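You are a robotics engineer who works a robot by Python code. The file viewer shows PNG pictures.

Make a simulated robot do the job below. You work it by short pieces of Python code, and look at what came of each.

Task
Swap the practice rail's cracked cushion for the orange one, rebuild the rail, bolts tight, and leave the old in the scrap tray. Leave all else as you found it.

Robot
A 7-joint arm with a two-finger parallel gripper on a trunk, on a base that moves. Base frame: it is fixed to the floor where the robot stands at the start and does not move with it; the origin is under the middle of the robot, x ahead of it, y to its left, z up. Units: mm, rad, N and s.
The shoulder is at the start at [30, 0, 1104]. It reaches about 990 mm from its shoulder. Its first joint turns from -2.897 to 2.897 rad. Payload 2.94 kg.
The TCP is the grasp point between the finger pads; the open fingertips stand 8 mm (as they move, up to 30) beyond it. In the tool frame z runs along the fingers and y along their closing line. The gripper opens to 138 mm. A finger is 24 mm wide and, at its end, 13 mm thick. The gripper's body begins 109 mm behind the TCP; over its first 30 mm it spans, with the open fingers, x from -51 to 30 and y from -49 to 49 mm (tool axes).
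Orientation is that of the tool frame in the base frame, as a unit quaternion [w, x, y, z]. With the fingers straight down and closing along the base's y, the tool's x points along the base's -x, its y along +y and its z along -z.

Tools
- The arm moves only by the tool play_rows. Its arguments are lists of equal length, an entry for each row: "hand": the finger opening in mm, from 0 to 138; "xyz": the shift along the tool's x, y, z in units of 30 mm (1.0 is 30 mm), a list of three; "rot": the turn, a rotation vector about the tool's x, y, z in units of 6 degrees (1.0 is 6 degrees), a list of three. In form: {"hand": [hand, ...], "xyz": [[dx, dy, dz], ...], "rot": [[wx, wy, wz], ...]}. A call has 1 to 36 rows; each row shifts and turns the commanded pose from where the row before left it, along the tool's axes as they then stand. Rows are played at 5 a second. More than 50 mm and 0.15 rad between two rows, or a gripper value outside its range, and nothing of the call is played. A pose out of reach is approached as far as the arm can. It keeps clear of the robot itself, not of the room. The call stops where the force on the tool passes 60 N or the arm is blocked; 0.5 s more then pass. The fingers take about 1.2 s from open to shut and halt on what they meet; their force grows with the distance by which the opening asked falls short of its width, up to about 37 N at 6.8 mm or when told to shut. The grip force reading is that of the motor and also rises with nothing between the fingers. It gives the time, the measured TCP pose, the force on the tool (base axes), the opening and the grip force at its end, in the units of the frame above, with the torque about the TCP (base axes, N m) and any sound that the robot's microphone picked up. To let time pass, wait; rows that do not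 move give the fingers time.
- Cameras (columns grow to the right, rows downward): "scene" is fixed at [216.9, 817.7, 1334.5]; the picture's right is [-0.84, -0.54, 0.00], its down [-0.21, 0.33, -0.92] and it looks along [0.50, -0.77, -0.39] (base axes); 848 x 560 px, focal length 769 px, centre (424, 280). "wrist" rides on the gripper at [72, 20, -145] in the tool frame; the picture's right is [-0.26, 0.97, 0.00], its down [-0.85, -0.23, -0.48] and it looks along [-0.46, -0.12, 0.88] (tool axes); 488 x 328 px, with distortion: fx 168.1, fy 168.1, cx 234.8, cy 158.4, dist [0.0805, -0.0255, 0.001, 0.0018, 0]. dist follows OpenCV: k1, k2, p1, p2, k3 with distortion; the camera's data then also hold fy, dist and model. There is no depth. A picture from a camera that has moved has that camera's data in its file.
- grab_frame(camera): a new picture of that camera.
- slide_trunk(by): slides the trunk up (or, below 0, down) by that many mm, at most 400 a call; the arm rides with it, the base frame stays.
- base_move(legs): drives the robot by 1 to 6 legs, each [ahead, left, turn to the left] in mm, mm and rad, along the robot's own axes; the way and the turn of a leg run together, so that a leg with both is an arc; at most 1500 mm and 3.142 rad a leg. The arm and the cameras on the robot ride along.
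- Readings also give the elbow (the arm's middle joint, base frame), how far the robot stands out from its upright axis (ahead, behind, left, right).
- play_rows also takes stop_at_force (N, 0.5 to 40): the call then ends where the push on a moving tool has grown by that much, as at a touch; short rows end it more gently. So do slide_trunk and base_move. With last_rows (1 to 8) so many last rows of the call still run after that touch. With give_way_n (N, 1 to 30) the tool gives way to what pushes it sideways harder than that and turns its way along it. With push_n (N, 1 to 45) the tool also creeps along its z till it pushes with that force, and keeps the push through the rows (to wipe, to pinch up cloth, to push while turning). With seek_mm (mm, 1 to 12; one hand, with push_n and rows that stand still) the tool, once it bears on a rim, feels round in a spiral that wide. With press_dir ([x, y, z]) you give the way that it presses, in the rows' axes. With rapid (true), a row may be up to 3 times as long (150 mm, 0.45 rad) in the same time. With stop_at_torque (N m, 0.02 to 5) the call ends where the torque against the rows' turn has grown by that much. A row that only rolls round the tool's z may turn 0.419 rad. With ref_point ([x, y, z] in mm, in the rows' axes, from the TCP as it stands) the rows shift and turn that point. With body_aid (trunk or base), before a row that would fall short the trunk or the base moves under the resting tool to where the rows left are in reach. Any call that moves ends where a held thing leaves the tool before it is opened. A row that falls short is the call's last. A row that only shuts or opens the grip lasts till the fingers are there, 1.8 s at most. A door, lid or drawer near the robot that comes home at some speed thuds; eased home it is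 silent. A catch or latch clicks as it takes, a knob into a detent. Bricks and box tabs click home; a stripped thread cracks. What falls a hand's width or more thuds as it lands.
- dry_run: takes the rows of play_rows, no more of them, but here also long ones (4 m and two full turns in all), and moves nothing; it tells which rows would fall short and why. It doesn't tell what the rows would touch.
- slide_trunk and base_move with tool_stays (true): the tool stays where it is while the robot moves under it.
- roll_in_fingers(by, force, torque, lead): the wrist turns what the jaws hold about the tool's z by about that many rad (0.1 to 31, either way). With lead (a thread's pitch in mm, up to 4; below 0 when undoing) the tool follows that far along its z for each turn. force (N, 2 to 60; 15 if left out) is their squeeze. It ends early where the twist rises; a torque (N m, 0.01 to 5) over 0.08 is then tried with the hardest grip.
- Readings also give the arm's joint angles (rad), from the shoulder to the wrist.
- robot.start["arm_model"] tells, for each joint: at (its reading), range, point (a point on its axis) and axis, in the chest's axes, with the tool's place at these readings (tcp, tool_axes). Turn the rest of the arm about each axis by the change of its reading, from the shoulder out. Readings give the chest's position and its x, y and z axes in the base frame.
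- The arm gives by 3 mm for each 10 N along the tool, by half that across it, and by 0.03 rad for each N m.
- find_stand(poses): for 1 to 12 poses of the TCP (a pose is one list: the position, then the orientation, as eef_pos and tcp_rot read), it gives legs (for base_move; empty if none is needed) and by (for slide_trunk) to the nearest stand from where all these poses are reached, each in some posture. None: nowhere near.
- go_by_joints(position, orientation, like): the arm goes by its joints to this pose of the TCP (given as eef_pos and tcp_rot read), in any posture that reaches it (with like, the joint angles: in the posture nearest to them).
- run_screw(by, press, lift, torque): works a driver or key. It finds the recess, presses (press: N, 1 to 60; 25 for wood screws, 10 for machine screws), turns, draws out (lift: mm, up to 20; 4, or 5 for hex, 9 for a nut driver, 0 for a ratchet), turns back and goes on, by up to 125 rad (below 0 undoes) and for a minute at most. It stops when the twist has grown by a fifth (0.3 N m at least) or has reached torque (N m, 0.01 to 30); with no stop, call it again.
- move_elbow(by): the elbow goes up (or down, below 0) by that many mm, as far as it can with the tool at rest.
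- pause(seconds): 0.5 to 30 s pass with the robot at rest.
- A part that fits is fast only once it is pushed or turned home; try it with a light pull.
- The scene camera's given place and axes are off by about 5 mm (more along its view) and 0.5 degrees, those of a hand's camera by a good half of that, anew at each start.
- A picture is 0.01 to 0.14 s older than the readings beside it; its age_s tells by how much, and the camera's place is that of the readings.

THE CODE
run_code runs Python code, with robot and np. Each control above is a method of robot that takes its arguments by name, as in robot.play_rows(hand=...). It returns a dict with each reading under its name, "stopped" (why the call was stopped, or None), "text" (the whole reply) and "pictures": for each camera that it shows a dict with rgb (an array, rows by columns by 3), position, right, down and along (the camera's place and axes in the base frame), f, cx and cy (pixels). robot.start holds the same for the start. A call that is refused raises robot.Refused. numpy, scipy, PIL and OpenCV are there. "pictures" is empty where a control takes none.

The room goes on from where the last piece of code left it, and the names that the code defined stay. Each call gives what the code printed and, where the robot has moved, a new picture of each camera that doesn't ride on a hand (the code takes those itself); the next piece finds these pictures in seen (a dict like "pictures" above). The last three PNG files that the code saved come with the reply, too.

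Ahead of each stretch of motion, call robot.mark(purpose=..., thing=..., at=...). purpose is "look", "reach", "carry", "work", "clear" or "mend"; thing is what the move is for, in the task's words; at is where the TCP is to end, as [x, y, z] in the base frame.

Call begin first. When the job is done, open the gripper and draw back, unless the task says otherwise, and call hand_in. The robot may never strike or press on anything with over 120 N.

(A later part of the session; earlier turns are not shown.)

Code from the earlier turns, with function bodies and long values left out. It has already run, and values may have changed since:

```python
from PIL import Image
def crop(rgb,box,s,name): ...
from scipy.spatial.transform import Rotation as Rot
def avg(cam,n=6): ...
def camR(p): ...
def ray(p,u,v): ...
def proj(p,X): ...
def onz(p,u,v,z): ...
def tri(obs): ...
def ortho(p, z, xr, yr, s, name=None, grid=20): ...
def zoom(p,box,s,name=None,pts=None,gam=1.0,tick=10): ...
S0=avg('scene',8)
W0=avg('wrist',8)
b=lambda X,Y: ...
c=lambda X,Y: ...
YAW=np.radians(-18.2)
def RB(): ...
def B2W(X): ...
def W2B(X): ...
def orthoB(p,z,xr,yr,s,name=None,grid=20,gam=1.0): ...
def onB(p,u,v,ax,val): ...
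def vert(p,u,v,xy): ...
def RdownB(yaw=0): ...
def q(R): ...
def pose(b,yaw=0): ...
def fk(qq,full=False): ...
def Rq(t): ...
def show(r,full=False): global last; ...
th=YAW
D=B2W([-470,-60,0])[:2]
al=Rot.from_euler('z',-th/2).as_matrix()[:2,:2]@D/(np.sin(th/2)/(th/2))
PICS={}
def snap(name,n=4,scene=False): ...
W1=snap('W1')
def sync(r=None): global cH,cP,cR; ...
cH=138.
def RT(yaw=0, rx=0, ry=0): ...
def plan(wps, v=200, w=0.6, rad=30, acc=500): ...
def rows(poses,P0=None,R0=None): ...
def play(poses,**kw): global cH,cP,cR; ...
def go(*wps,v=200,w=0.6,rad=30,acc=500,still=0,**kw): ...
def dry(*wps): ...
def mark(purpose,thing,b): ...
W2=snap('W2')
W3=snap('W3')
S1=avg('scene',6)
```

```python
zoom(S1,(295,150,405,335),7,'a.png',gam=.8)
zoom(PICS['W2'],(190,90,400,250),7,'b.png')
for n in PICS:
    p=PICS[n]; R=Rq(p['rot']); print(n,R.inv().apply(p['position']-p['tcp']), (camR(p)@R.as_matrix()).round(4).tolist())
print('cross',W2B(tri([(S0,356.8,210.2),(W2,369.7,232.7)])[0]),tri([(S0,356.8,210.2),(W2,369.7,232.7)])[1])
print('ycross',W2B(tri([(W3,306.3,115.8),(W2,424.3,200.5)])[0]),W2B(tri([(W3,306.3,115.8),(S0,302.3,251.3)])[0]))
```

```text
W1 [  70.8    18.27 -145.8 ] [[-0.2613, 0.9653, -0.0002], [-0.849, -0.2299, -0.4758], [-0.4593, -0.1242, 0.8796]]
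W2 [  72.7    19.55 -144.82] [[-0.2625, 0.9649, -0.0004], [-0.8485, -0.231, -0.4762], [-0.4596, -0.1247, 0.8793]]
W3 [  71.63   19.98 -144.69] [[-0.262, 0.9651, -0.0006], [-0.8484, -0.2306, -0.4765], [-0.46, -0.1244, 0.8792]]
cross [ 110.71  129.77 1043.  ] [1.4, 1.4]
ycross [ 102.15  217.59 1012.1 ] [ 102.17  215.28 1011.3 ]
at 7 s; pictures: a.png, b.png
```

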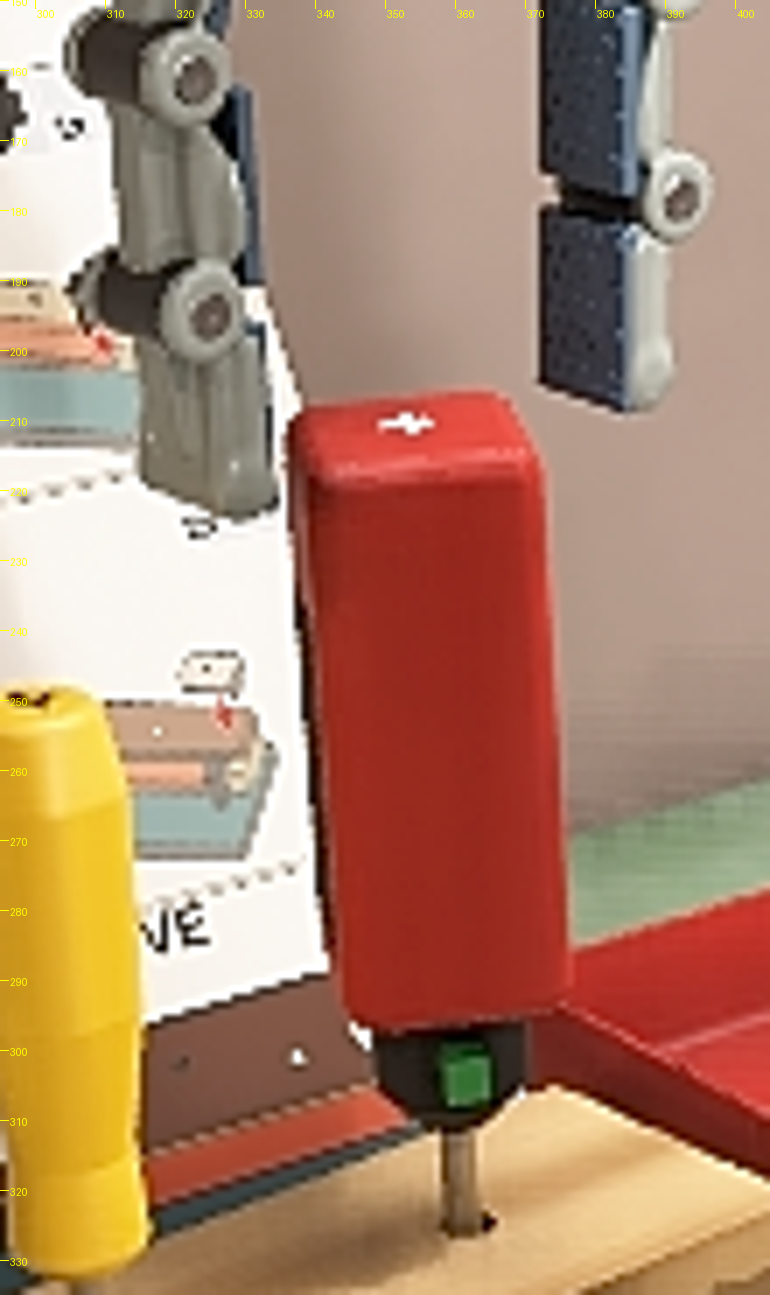

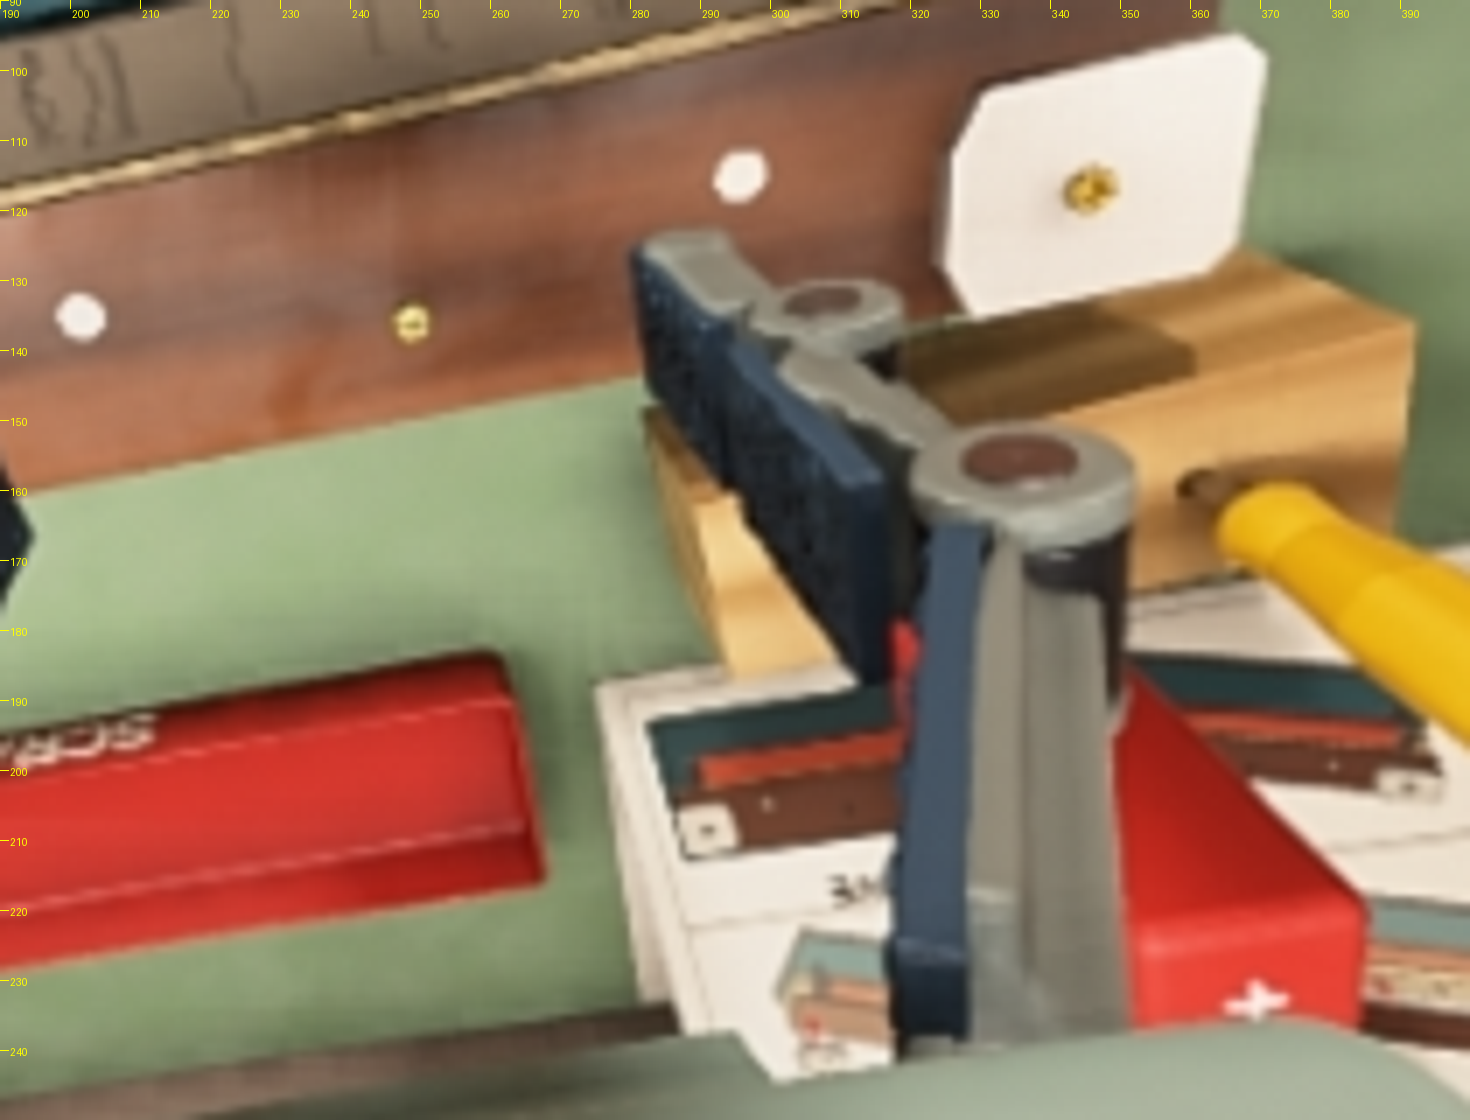

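```python
from scipy.optimize import least_squares
def blob(p,u,v,r,it=3):
    rgb=p['rgb'].astype(float)
    for _ in range(it):
        u0,v0=int(u-r-3),int(v-r-3); n=int(2*r+8)
        u0=max(u0,0);v0=max(v0,0)
        sub=rgb[v0:v0+n,u0:u0+n]; V,U=np.mgrid[v0:v0+sub.shape[0],u0:u0+sub.shape[1]]+.5
        d=np.hypot(U-u,V-v); bg=np.median(sub[(d>r)&(d<r+2)],0)
        wt=np.linalg.norm(sub-bg,axis=2)*(d<=r); mx=np.percentile(wt[d<=r],97)
        wt=np.clip((wt/mx-.2)/.5,0,1)
        u,v=(wt*U).sum()/wt.sum(),(wt*V).sum()/wt.sum()
    return round(u,2),round(v,2)
W0['tcp']=np.array(robot.start['eef_pos']); W0['rot']=robot.start['tcp_rot']; PICS['W0']=W0; PICS['S']=S0
OBS=[]
def ob(pn,ln,u,v,r=None,s=None):
    if r: u,v=blob(PICS[pn],u,v,r)
    OBS.append((pn,ln,u,v,s or (0.25 if r else 0.6)))
ob('S','h1',699.1,324.5,4);ob('S','h2',716.4,315.8,4);ob('S','h3',733.2,307.8,4)
ob('S','dL',449.6,349.8,7.5);ob('S','dR',550.9,310,7.5);ob('S','ec',356.8,210.2,5.5);ob('S','yc',302.3,251.3,4.5,.5)
ob('S','bL',386.6,356.6,7,.6);ob('S','bM',492,322,6.5,.6);ob('S','bR',579,284,6,.6)
ob('W0','h1',248,182.3,3.5);ob('W0','h2',228.4,181.6,3.5);ob('W0','h3',208.4,180.7,3.5);ob('W0','dL',419.3,240.7,5);ob('W0','bL',453.7,252,5,.5)
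ob('W1','h1',237.5,153.7,3.5);ob('W1','h2',217,158.8,3.5);ob('W1','h3',196.7,164,3.5);ob('W1','dL',473,163,6.5);ob('W1','bR',315.3,204,5.5,.4)
ob('W2','h1',89.2,99.7,3.5);ob('W2','h2',68.3,104.3,3.5);ob('W2','h3',47.8,109,3.5);ob('W2','dL',295.7,115.2,6);ob('W2','dR',201.5,135.2,5.5)
ob('W2','bL',345.7,117,6,.4);ob('W2','bM',248.8,136.3,4.5,.4);ob('W2','bR',165.4,153.7,5,.4);ob('W2','ec',369.5,232.8);ob('W2','yc',424.3,200.5,6,.4)
ob('W3','dL',190.7,25,8);ob('W3','dR',77,49,7.5);ob('W3','bL',247.3,29,7,.4);ob('W3','bM',138.5,53.3,6.5,.4);ob('W3','bR',33,73.7,6.5,.4);ob('W3','yc',306.3,115.8,5.5,.4)
ob('S','sFL',290.8,371);ob('S','sFR',409.5,321.2);ob('S','sBL',257,350.3);ob('W2','sFL',392.2,136.2);ob('W3','sFL',308.8,64.6);ob('W3','sFR',200.1,98.3)
ob('S','pFL',444.3,478.6);ob('S','pFR',681.4,355.5);ob('W0','pFL',482,180);ob('W2','pFL',360,9.7);ob('W2','pFR',124.5,73);ob('W1','pFR',275.8,127)
M0=np.array([71.7,19.6,-145.0]); C0=camR(W3)@Rq(W3['rot']).as_matrix()
C0=Rot.from_matrix(np.array([camR(PICS[n])@Rq(PICS[n]['rot']).as_matrix() for n in('W0','W1','W2','W3')])).mean().as_matrix()
CAL=dict(w=np.zeros(6),s=np.zeros(6),d={})
def toolpose(p):
    R=Rot.from_matrix(np.array([camR(p).T@C0,Rq(p['rot']).as_matrix()])).mean(weights=[1,.5]).as_matrix()
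    return .5*(p['tcp']+p['position']-R@M0),R
def cal(p,w=None,s=None,d=None):
    o=dict(p)
    if 'dist' in p:
        w=CAL['w'] if w is None else w
        if d is None: d=CAL['d'].get(p.get('name'),np.zeros(6))
        if '_tp' not in p: p['_tp']=toolpose(p)
        P,R=p['_tp']; P=P+d[:3]; R=Rot.from_rotvec(d[3:]).as_matrix()@R
        o['position']=P+R@(M0+w[:3]); C=Rot.from_rotvec(w[3:]).as_matrix()@C0@R.T; o['P']=P;o['R']=R
    else:
        s=CAL['s'] if s is None else s
        o['position']=p['position']+s[:3]; C=Rot.from_rotvec(s[3:]).as_matrix()@camR(p)
    o['right'],o['down'],o['along']=C; return o
LM={}
def BA(verbose=True):
    global LM
    for n in PICS: PICS[n]['name']=n
    ls=sorted({o[1] for o in OBS}); ls=[l for l in ls if sum(o[1]==l for o in OBS)>1]
    pn=sorted({o[0] for o in OBS if 'dist' in PICS[o[0]]}); obs=[o for o in OBS if o[1] in ls]
    X0=[]
    for l in ls:
        if l.startswith('T_'): X0.append(LM.get(l,np.array([0,0,20.])))
        else: X0.append(tri([(cal(PICS[o[0]]),o[2],o[3]) for o in obs if o[1]==l])[0])
    x0=np.r_[CAL['w'],CAL['s'],np.zeros(6*len(pn)),np.ravel(X0)]
    def un(x): return x[:6],x[6:12],{n:x[12+6*i:18+6*i] for i,n in enumerate(pn)},{l:x[12+6*len(pn)+3*i:][:3] for i,l in enumerate(ls)}
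    def f(x):
        w,s,d,L=un(x); res=[]
        for n in sorted({o[0] for o in obs}):
            cp=cal(PICS[n],w,s,d.get(n)); oo=[o for o in obs if o[0]==n]
            res.append(((proj(cp,[L[o[1]] for o in oo])-np.array([o[2:4] for o in oo]))/np.array([[o[4]] for o in oo])).ravel())
        res+= [w[:3]/2.5,w[3:]/.005,s[:3]/5,s[3:]/.009]+[np.r_[v[:3]/.5,v[3:]/.0012] for v in d.values()]
        return np.concatenate(res)
    sol=least_squares(f,x0,x_scale='jac',loss='soft_l1',f_scale=2)
    w,s,d,L=un(sol.x); CAL.update(w=w,s=s,d=d); LM=L
    print('wrist',w[:3],np.degrees(w[3:]),'scene',s[:3],np.degrees(s[3:]),'cost',sol.cost,len(obs))
    cov=np.linalg.inv(sol.jac.T@sol.jac); sd=np.sqrt(np.diag(cov)); print('sd',sd[:3],np.degrees(sd[3:6]))
    if verbose:
        for i,l in enumerate(ls): print(l,W2B(L[l]),sd[12+6*len(pn)+3*i:][:3],[(o[0],round(float(np.linalg.norm(proj(cal(PICS[o[0]]),L[l])[0]-o[2:4])),1)) for o in obs if o[1]==l])
BA()
s1=cal(S1); w3=cal(W3)
ec=blob(S1,353,210.3,5.5); ew=blob(W3,236.5,144.7,7); print('cross now',W2B(tri([(s1,*ec),(w3,*ew)])[0]),tri([(s1,*ec),(w3,*ew)])[1])
for nm,a,b_ in [('L tip inner front',(335,222.5),(267.8,127)),('R tip inner front',(383.5,208.8),(197,145.5)),('R tip inner back',(372,204.5),(205,162.5))]:
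    X,e=tri([(s1,*a),(w3,*b_)]); print(nm,w3['R'].T@(X-w3['P']),e)
orthoB(w3,1040,(70,160),(85,180),10,'a.png',10)
```

```text
wrist [1.02 3.21 0.41] [-0.32  0.05  0.17] scene [1.16 0.17 1.62] [-0.04 -0.06  0.19] cost 30.15530324334586 47
sd [1.93 2.14 2.38] [0.21 0.14 0.09]
bL [ -4.46 171.06 901.99] [1.99 2.36 2.61] [('S', 0.3), ('W0', 0.2), ('W2', 0.2), ('W3', 0.1)]
bM [ -3.9    1.81 894.43] [1.95 2.44 2.68] [('S', 0.6), ('W2', 0.5), ('W3', 0.7)]
bR [  -3.08 -168.72  901.68] [1.91 2.39 2.66] [('S', 0.4), ('W1', 0.2), ('W2', 0.1), ('W3', 0.2)]
dL [-24.51  91.02 893.31] [1.94 2.36 2.51] [('S', 0.2), ('W0', 0.1), ('W1', 0.1), ('W2', 0.2), ('W3', 0.2)]
dR [-23.86 -88.71 893.81] [1.9  2.39 2.58] [('S', 0.1), ('W2', 0.1), ('W3', 0.1)]
ec [ 107.19  131.73 1045.08] [2.2  2.32 2.65] [('S', 0.1), ('W2', 0.5)]
h1 [-124.47 -294.34  847.39] [1.93 2.27 2.71] [('S', 0.1), ('W0', 0.1), ('W1', 0.0), ('W2', 0.1)]
h2 [-124.13 -339.17  847.61] [1.93 2.23 2.79] [('S', 0.0), ('W0', 0.0), ('W1', 0.1), ('W2', 0.0)]
h3 [-124.08 -384.31  847.61] [1.94 2.19 2.89] [('S', 0.0), ('W0', 0.1), ('W1', 0.1), ('W2', 0.2)]
pFL [-155.45  209.77  837.97] [2.08 2.57 2.57] [('S', 0.3), ('W0', 0.4), ('W2', 0.7)]
pFR [-154.81 -208.34  839.  ] [2.01 2.53 2.73] [('S', 0.4), ('W2', 0.3), ('W1', 1.1)]
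sFL [ 56.78 264.   888.92] [2.16 2.41 2.81] [('S', 0.1), ('W2', 0.4), ('W3', 0.4)]
sFR [ 74.67  75.72 889.11] [2.11 2.64 2.96] [('S', 0.2), ('W3', 0.2)]
yc [  97.12  217.56 1015.51] [2.34 2.26 2.67] [('S', 0.8), ('W2', 1.8), ('W3', 2.5)]
cross now [ 107.7   136.04 1046.6 ] [0.6, 0.6]
L tip inner front [11.65 41.73 25.36] [0.3, 0.3]
R tip inner front [ 10.69 -36.47  25.86] [0.8, 0.8]
R tip inner back [-11.16 -35.52  25.13] [0.3, 0.3]
at 7 s; pictures: a.png
```

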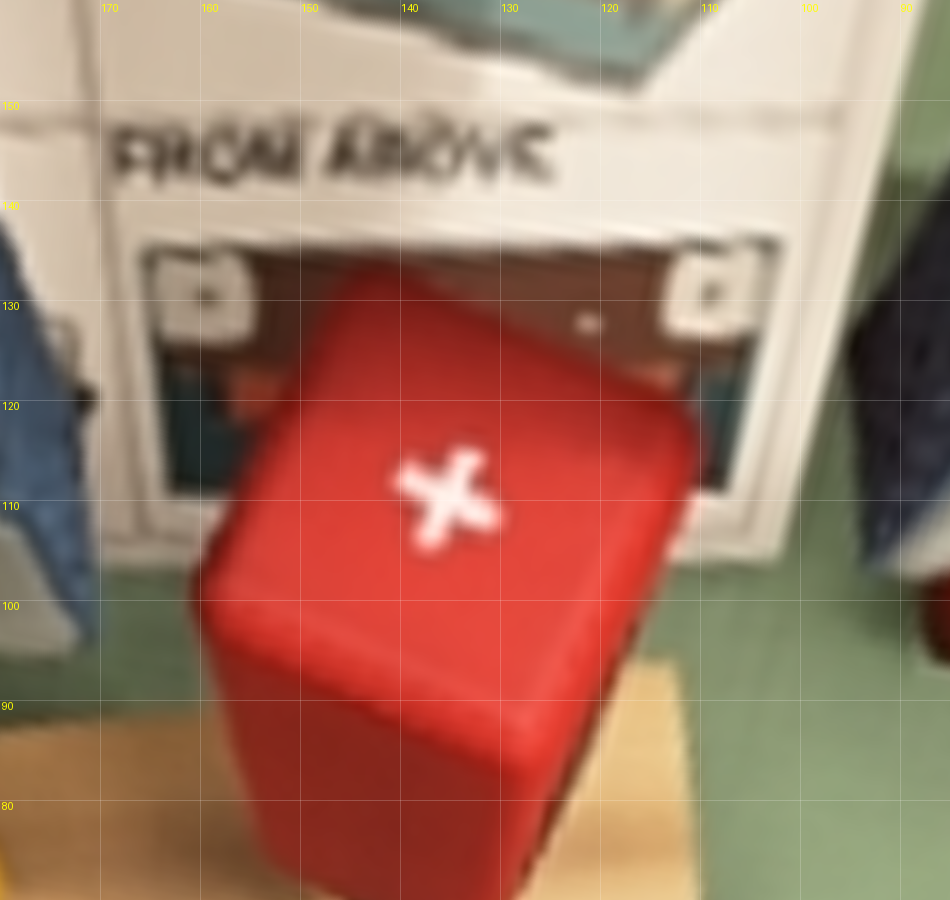

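```python
def side(ims,name):
    W=sum(i.width for i in ims);H=max(i.height for i in ims);o=Image.new('RGB',(W,H));x=0
    for i in ims:o.paste(i,(x,0));x+=i.width
    o.save(name)
def stack(ims,name):
    H=sum(i.height for i in ims);W=max(i.width for i in ims);o=Image.new('RGB',(W,H));x=0
    for i in ims:o.paste(i,(0,x));x+=i.height
    o.save(name)
side([zoom(S0,(250,240,415,430),4.5),zoom(S1,(250,240,415,430),4.5)],'a.png')
side([zoom(W3,(178,138,212,186),16,gam=.6,tick=5),zoom(W3,(260,118,294,166),16,gam=.6,tick=5)],'b.png')
side([zoom(W1,(143,154,180,204),16,gam=.6,tick=5),zoom(W1,(299,117,336,167),16,gam=.6,tick=5)],'c.png')
```

```text
at 7 s; pictures: a.png, b.png, c.png
```

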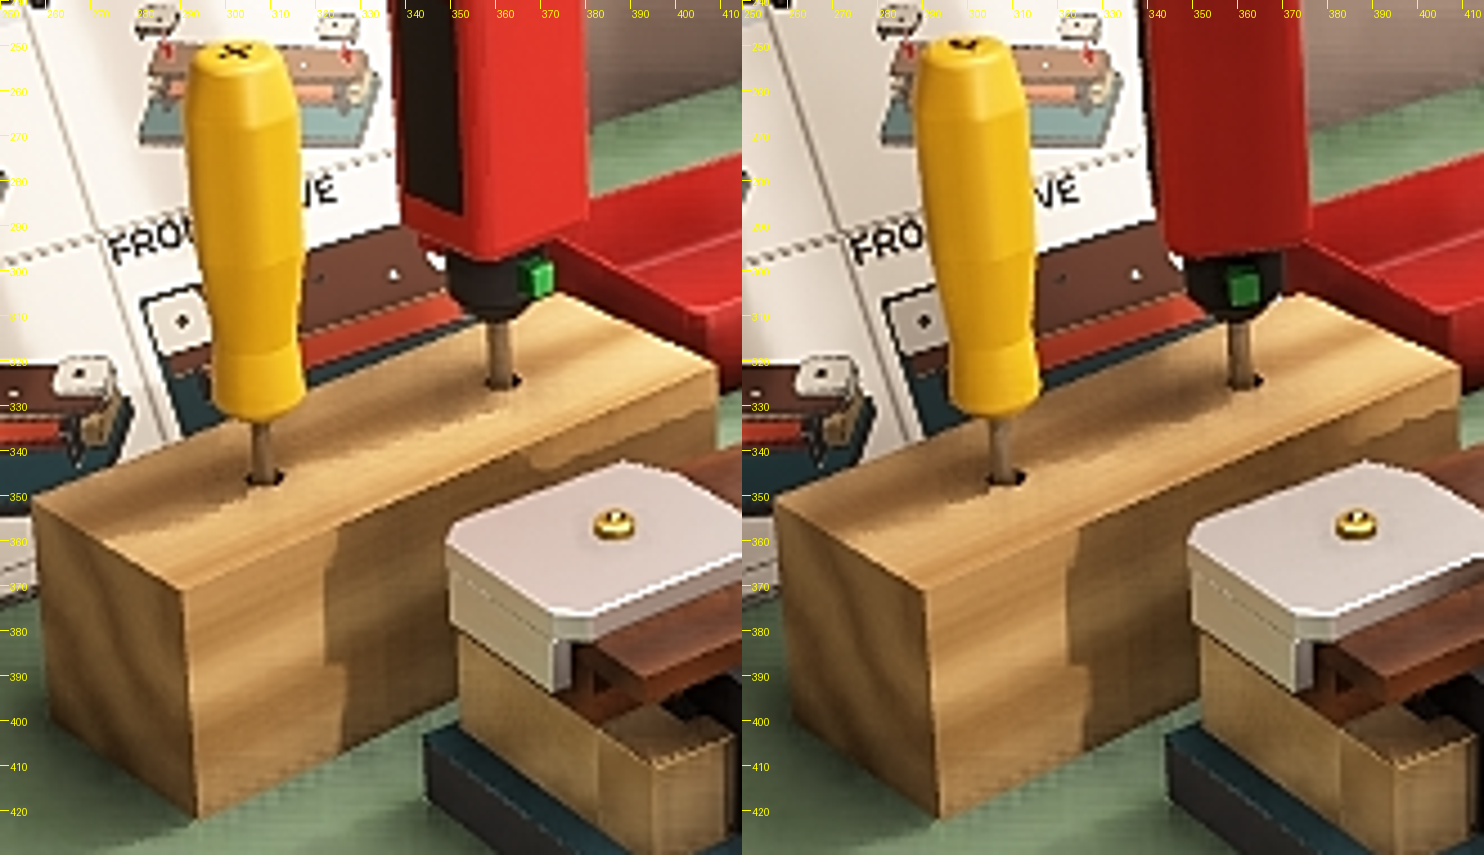

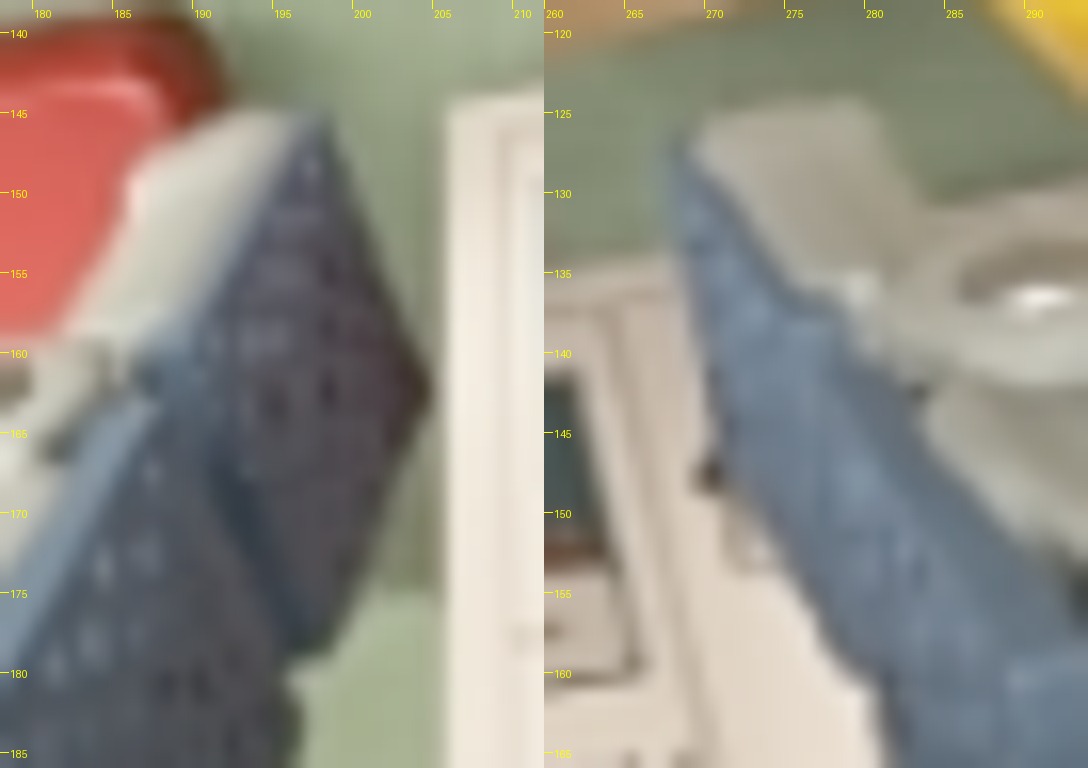

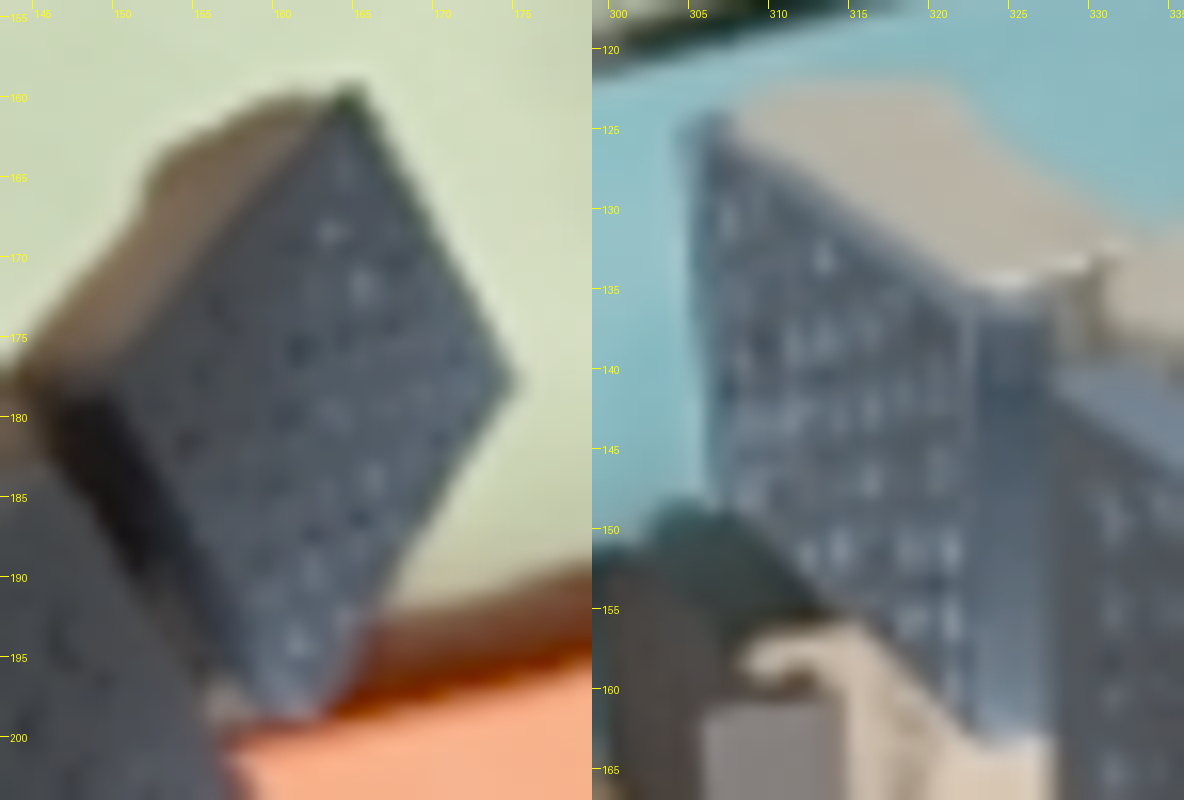

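```python
OBS[:]=[o for o in OBS if not(o[1]=='yc' and o[0]=='W3')]
FING=[(137.9,1,-1,165.3,158.8),(137.9,-1,-1,175.5,177.8),(137.9,1,1,304.8,124),(137.9,-1,1,306.5,148.3),
      (76.3,1,-1,198.3,144.8),(76.3,-1,-1,205.2,162.3),(76.3,1,1,267.5,126),(76.3,-1,1,270.5,146.5)]
SF=[('W3',76.3,1,1,335,222.5),('W3',76.3,1,-1,383.5,208.8),('W3',76.3,-1,-1,372,204.5)]
EXTRA=[]
def toolcam(w=None):
    w=CAL['w'] if w is None else w; o={k:W3[k] for k in('f','fy','cx','cy','dist')}
    o['position']=M0+w[:3]; o['right'],o['down'],o['along']=Rot.from_rotvec(w[3:]).as_matrix()@C0; return o
def BA(verbose=True):
    global LM
    for n in PICS: PICS[n]['name']=n
    ls=sorted({o[1] for o in OBS}); ls=[l for l in ls if sum(o[1]==l for o in OBS)>1]
    obs=[o for o in OBS if o[1] in ls]; pn=sorted({o[0] for o in obs if 'dist' in PICS[o[0]]})
    X0=[tri([(cal(PICS[o[0]]),o[2],o[3]) for o in obs if o[1]==l])[0] for l in ls]
    x0=np.r_[CAL['w'],CAL['s'],np.zeros(6*len(pn)),np.ravel(X0),11.5,8,25,0]
    def un(x): return x[:6],x[6:12],{n:x[12+6*i:18+6*i] for i,n in enumerate(pn)},{l:x[12+6*len(pn)+3*i:][:3] for i,l in enumerate(ls)}
    def f(x):
        w,s,d,L=un(x); res=[]; a,z1,z2,dw=x[-4:]; zt={137.9:z1,76.3:z2}
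        for n in sorted({o[0] for o in obs}):
            cp=cal(PICS[n],w,s,d.get(n)); oo=[o for o in obs if o[0]==n]
            res.append(((proj(cp,[L[o[1]] for o in oo])-np.array([o[2:4] for o in oo]))/np.array([[o[4]] for o in oo])).ravel())
        res.append(((proj(toolcam(w),[[sx*a,sy*(W/2+dw),zt[W]] for W,sx,sy,u,v in FING])-np.array([F[3:] for F in FING]))/.5).ravel())
        sc_=cal(S0,w,s)
        for n,W,sx,sy,u,v in SF:
            cp=cal(PICS[n],w,s,d.get(n)); res.append((proj(sc_,cp['P']+cp['R']@[sx*a,sy*(W/2+dw),zt[W]])[0]-[u,v])/.8)
        for e in EXTRA: res.append(np.atleast_1d(e(w,s,d,L)))
        res+= [w[:3]/2.5,w[3:]/.005,s[:3]/5,s[3:]/.009,[(a-11.7)/.7,(z1-8)/.7,dw/.4]]+[np.r_[v[:3]/.5,v[3:]/.0012] for v in d.values()]
        return np.concatenate(res)
    sol=least_squares(f,x0,x_scale='jac',loss='soft_l1',f_scale=2)
    w,s,d,L=un(sol.x); CAL.update(w=w,s=s,d=d); LM=L
    print('wrist',w[:3],np.degrees(w[3:]),'scene',s[:3],np.degrees(s[3:]),'cost',sol.cost,len(obs),'fing',sol.x[-4:])
    cov=np.linalg.inv(sol.jac.T@sol.jac); sd=np.sqrt(np.diag(cov)); print('sd',sd[:3],np.degrees(sd[3:6]))
    if verbose:
        for i,l in enumerate(ls): print(l,W2B(L[l]),sd[12+6*len(pn)+3*i:][:3],[(o[0],round(float(np.linalg.norm(proj(cal(PICS[o[0]]),L[l])[0]-o[2:4])),1)) for o in obs if o[1]==l])
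BA()
s1=cal(S1); w3=cal(W3); s0=cal(S0)
top=W2B(tri([(s1,*ec),(w3,*ew)])[0]); zs=W2B(LM['sFL'])[2]
print('top',top,'bit at hole',onB(s1,360.6,324.6,2,zs),'hole',onB(s1,361.9,324.6,2,zs),'green',W2B(tri([(s1,361.4,300.3),(w3,237.3,102.3)])[0]))
print('table',vert(s0,293.8,421.5,W2B(LM['sFL'])[:2]),vert(s0,444.5,493,W2B(LM['pFL'])[:2]))
```

```text
wrist [0.39 0.37 1.4 ] [-0.45  0.04  0.21] scene [ 2.01 -3.14 -2.24] [-0.12 -0.13  0.23] cost 17.227400644152315 46 fing [11.96  7.85 27.65  0.22]
sd [0.61 0.58 0.99] [0.2  0.13 0.08]
bL [ -4.52 168.45 900.43] [0.8  0.78 1.28] [('S', 0.2), ('W0', 0.2), ('W2', 0.1), ('W3', 0.1)]
bM [ -3.84  -0.94 892.99] [0.81 0.86 1.35] [('S', 0.7), ('W2', 0.4), ('W3', 0.6)]
bR [  -2.99 -171.4   900.46] [0.8  0.78 1.27] [('S', 0.4), ('W1', 0.1), ('W2', 0.1), ('W3', 0.1)]
dL [-24.56  88.3  891.88] [0.74 0.68 1.11] [('S', 0.1), ('W0', 0.1), ('W1', 0.1), ('W2', 0.1), ('W3', 0.1)]
dR [-23.8  -91.48 892.52] [0.72 0.73 1.15] [('S', 0.2), ('W2', 0.1), ('W3', 0.2)]
ec [ 106.53  129.14 1043.37] [0.98 0.85 1.18] [('S', 0.0), ('W2', 0.2)]
h1 [-124.28 -296.87  846.43] [0.89 0.74 1.4 ] [('S', 0.1), ('W0', 0.1), ('W1', 0.1), ('W2', 0.1)]
h2 [-123.93 -341.65  846.69] [0.9  0.79 1.5 ] [('S', 0.0), ('W0', 0.0), ('W1', 0.1), ('W2', 0.1)]
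h3 [-123.86 -386.72  846.74] [0.92 0.88 1.62] [('S', 0.1), ('W0', 0.2), ('W1', 0.1), ('W2', 0.1)]
pFL [-155.7   207.04  836.88] [1.1  1.17 1.45] [('S', 0.2), ('W0', 0.5), ('W2', 0.6)]
pFR [-154.63 -210.97  837.98] [1.04 1.15 1.58] [('S', 0.4), ('W2', 0.2), ('W1', 1.1)]
sFL [ 56.4  261.15 887.59] [1.03 0.97 1.49] [('S', 0.2), ('W2', 0.2), ('W3', 0.4)]
sFR [ 74.8   72.69 887.48] [1.06 1.31 1.65] [('S', 0.0), ('W3', 0.0)]
yc [  93.94  214.87 1014.02] [1.01 0.77 1.26] [('S', 0.3), ('W2', 0.2)]
top [ 108.51  132.94 1044.4 ] bit at hole [106.12 129.03 887.59] hole [105.07 127.7  887.59] green [ 85.64 139.42 932.5 ]
table [ 56.65 261.62 818.77] [-156.14  206.53  818.86]
at 7 s; pictures: none, as the robot has not moved
```

```python
grasp_W=B2W([106.2,128.4,995]); holeW=B2W([106.0,128.5,887.6])
OB=B2W([-3.75,-1.5,0]); YAW=np.radians(-17.95)
print({k:W2B(v) for k,v in LM.items()}); G=W2B(grasp_W); HOLE=W2B(holeW); print(G,HOLE)
cP=cP+RB()@np.array([1.2,1.0,0]); cR=Rot.from_rotvec(RB()@np.radians([-.12,-.08,-.12]))*cR
mark('reach','electric driver',G)
r=go(([G[0]+1,G[1]+2,1050],RT(-20),72),([G[0],G[1],1025],RT(-25),66),(G,RT(-25),62),v=90,w=.7,rad=12)
W4=snap('W4'); zoom(W4,(130,60,360,290),5,'a.png')
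```

```text
{'bL': array([ -0.03, 169.95, 900.43]), 'bM': array([ -0.09,   0.56, 892.99]), 'bR': array([   0.02, -169.9 ,  900.46]), 'dL': array([-20.42,  89.89, 891.88]), 'dR': array([-20.44, -89.89, 892.52]), 'ec': array([ 110.85,  130.16, 1043.37]), 'h1': array([-121.82, -294.84,  846.43]), 'h2': array([-121.66, -339.62,  846.69]), 'h3': array([-121.78, -384.69,  846.74]), 'pFL': array([-151.04,  209.2 ,  836.88]), 'pFR': array([-151.8 , -208.81,  837.98]), 'sFL': array([ 61.3 , 262.38, 887.59]), 'sFR': array([ 78.87,  73.85, 887.48]), 'yc': array([  98.63,  215.94, 1014.02])}
[110.52 129.42 995.  ] [110.32 129.52 887.6 ]
t9.2 B [110.23 128.06 994.8 ] rot(deg) [  0.19   0.26 -25.12] F_B [ 0.45  0.57 -0.1 ] T_B [-0.04 -0.01  0.  ] w 62.0 gf 0.1 stop None
    joints allow a turn about the tool's z of: [2.793, -4.363]
    cmd-meas [0.29 1.36 0.2 ] [-0.24 -0.21  0.12]
at 9 s; pictures: scene, a.png
```

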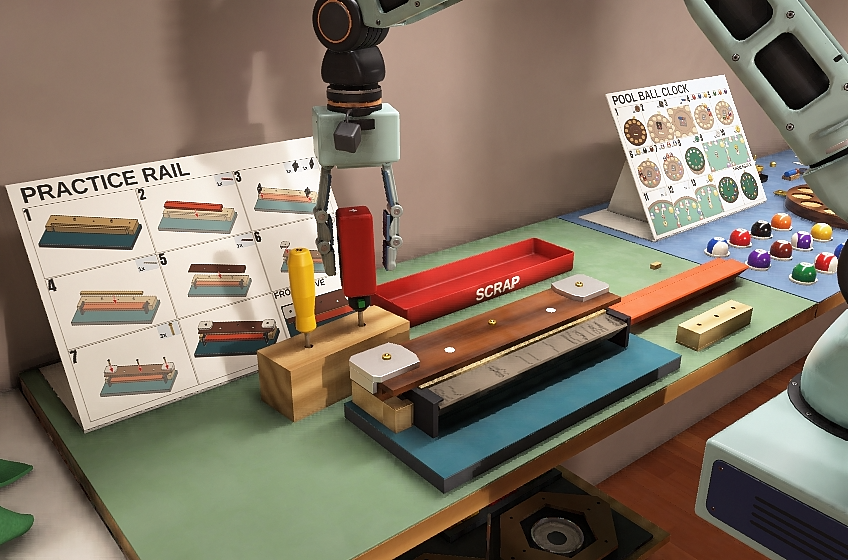

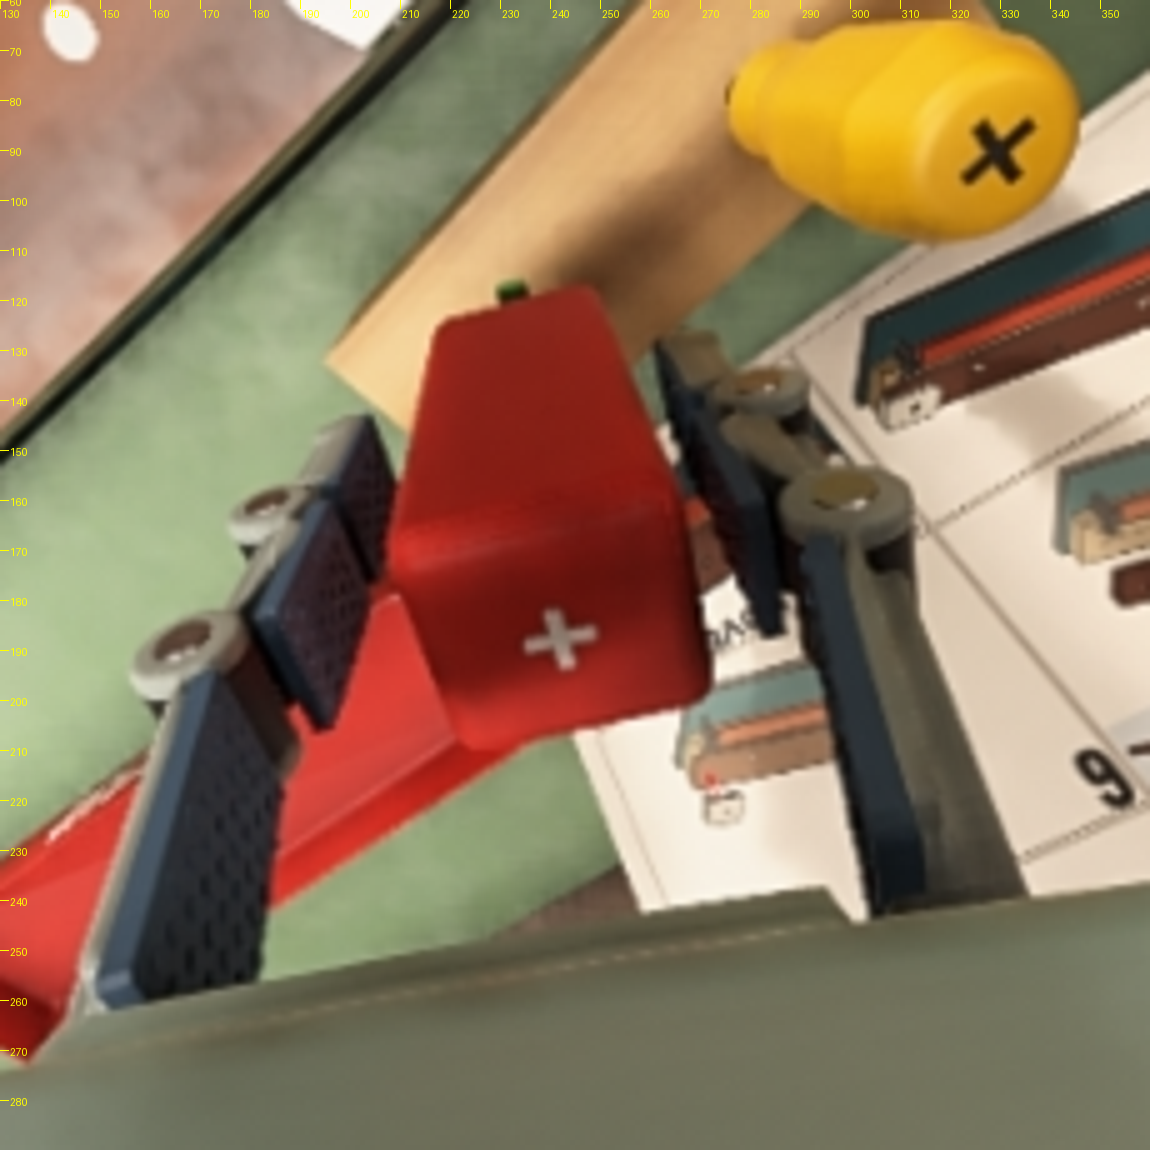

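```python
def grip(h,n=1,**kw): return play([(cP,cR,h)]*n,**kw)
r=grip(0,2)
Pg=np.array(r['eef_pos']); Fg=np.array(r['force'])
if np.linalg.norm(Fg)<6 and r['width']>33:
    mark('carry','electric driver',[G[0],G[1],1072])
    r=go(([G[0],G[1],1030],RT(-20)),([G[0],G[1],1072],RT(0)),v=90,w=.6,still=2)
W5=snap('W5'); S5=avg('scene',6)
zoom(W5,(170,70,310,230),7,'a.png',gam=.8); zoom(S5,(310,120,410,340),6,'b.png',gam=.8)
```

```text
t10.3 B [110.04 128.31 994.8 ] rot(deg) [  0.21   0.15 -24.76] F_B [-0.79  0.16 -0.6 ] T_B [-0.01 -0.01  0.01] w 42.1 gf 36.4 stop None
    mean force: [-0.01, -0.11, -0.14]
    joints allow a turn about the tool's z of: [2.793, -4.363]
    cmd-meas [0.47 1.11 0.2 ] [-0.24 -0.1  -0.24]
t12.0 B [ 111.2   127.32 1071.1 ] rot(deg) [-0.24  0.08  0.  ] F_B [-0.28  0.22 -2.7 ] T_B [-0.03  0.   -0.02] w 42.1 gf 35.9 stop None
    mean force: [0.1, 0.02, -2.76]
    joints allow a turn about the tool's z of: [2.793, -3.84]
    cmd-meas [-0.69  2.1   0.9 ] [ 0.24 -0.08 -0.  ]
at 12 s; pictures: scene, a.png, b.png
```

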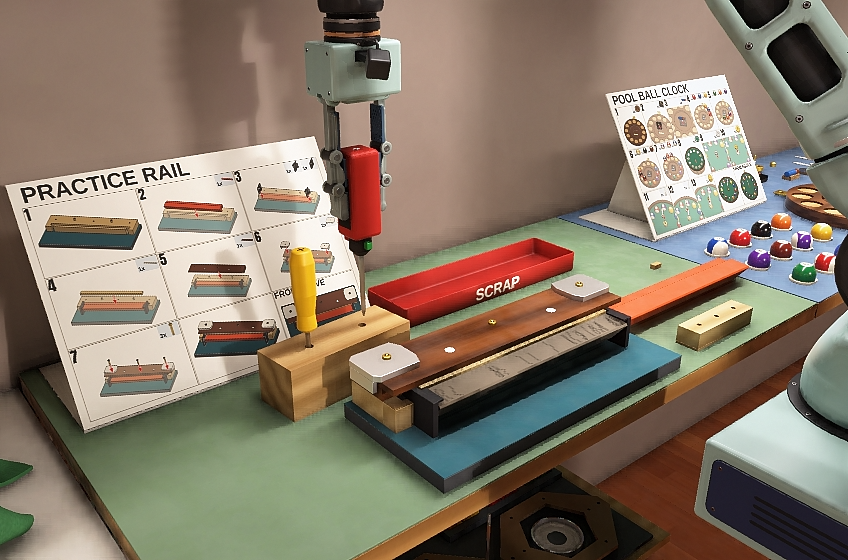

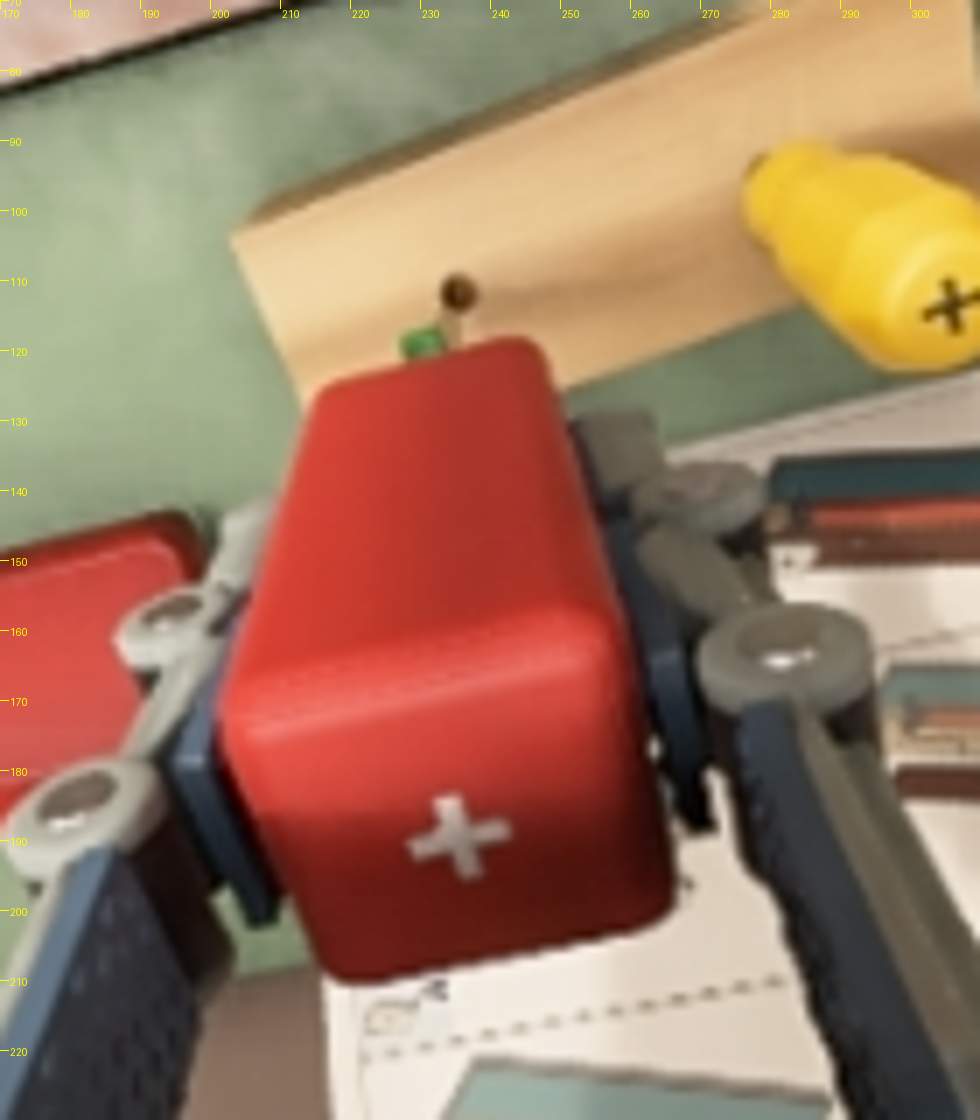

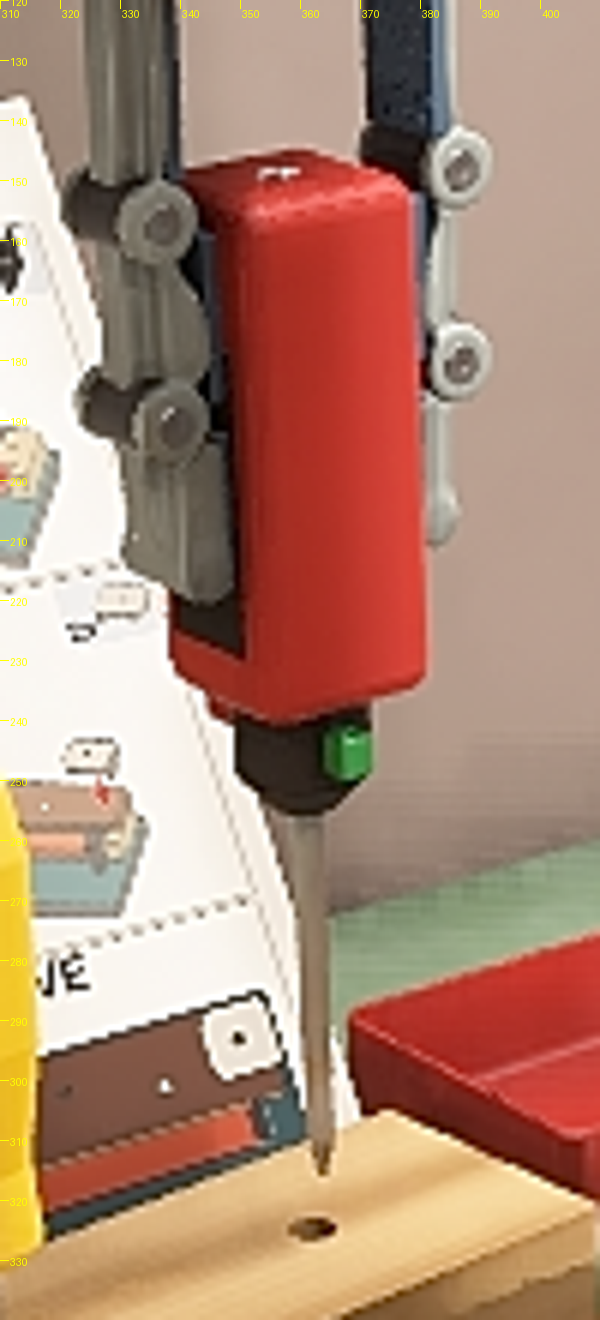

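```python
ob('W4','dL',144.3,66,9); ob('W4','sFR',194.8,132); ob('W5','sFR',202.6,103.5)
ob('W5','hole',235.4,111.6,4,.4); PICS['S5']=S5; ob('S5','hole',361.9,324.6,6,.4)
for n in ('W4','W5'):
    for l in ('dL','dR','bL','bM','bR'): print(n,l,proj(cal(PICS[n]),LM[l]))
stack([zoom(W4,(0,0,488,140),3,tick=20),zoom(W5,(0,0,488,140),3,tick=20)],'a.png')
w5=cal(W5); s5=cal(S5)
def toT(p,X): return p['R'].T@(X-p['P'])
print('top',toT(w5,tri([(w5,*blob(W5,235.6,189.5,9)),(s5,356.4,148.8)])[0]))
print('tip',toT(w5,tri([(w5,234.7,113),(s5,363.6,316.2)])[0]))
for nm,uv in dict(tip=(363.6,316.2),nose=(360.7,256),green=(368.2,245.6)).items():
    o,r_=ray(s5,*uv); o=toT(w5,o); r_=w5['R'].T@r_
    print(nm,'at y=0',o+r_*(-o[1]/r_[1]),'at x=0',o+r_*(-o[0]/r_[0]))
print(proj(toolcam(),[[0,0,171],[0,0,150],[0,0,130],[0,0,-49]]))
side([zoom(W5,(222,103,246,127),28,gam=.8,tick=2),zoom(S5,(351,303,375,329),28,gam=.8,tick=2)],'b.png')
```

```text
W4 dL [[144.22  66.47]]
W4 dR [[ 72.38 150.14]]
W4 bL [[199.22  29.61]]
W4 bM [[118.38 123.7 ]]
W4 bR [[ 56.2  188.55]]
W5 dL [[189.45  34.15]]
W5 dR [[85.84 67.51]]
W5 bL [[243.99  32.38]]
W5 bM [[143.16  66.19]]
W5 bR [[48.73 94.15]]
top [  1.4    0.92 -49.  ]
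tip [  2.59   0.36 170.9 ]
tip at y=0 [  2.47   0.   171.06] at x=0 [  0.    -1.67 172.5 ]
nose at y=0 [ 0.67  0.   87.79] at x=0 [ 0.   -0.45 88.1 ]
green at y=0 [17.93  0.   68.83] at x=0 [  0.   -12.37  76.96]
[[234.8  114.38]
 [234.77 117.28]
 [234.75 120.41]
 [234.21 189.19]]
at 12 s; pictures: a.png, b.png
```

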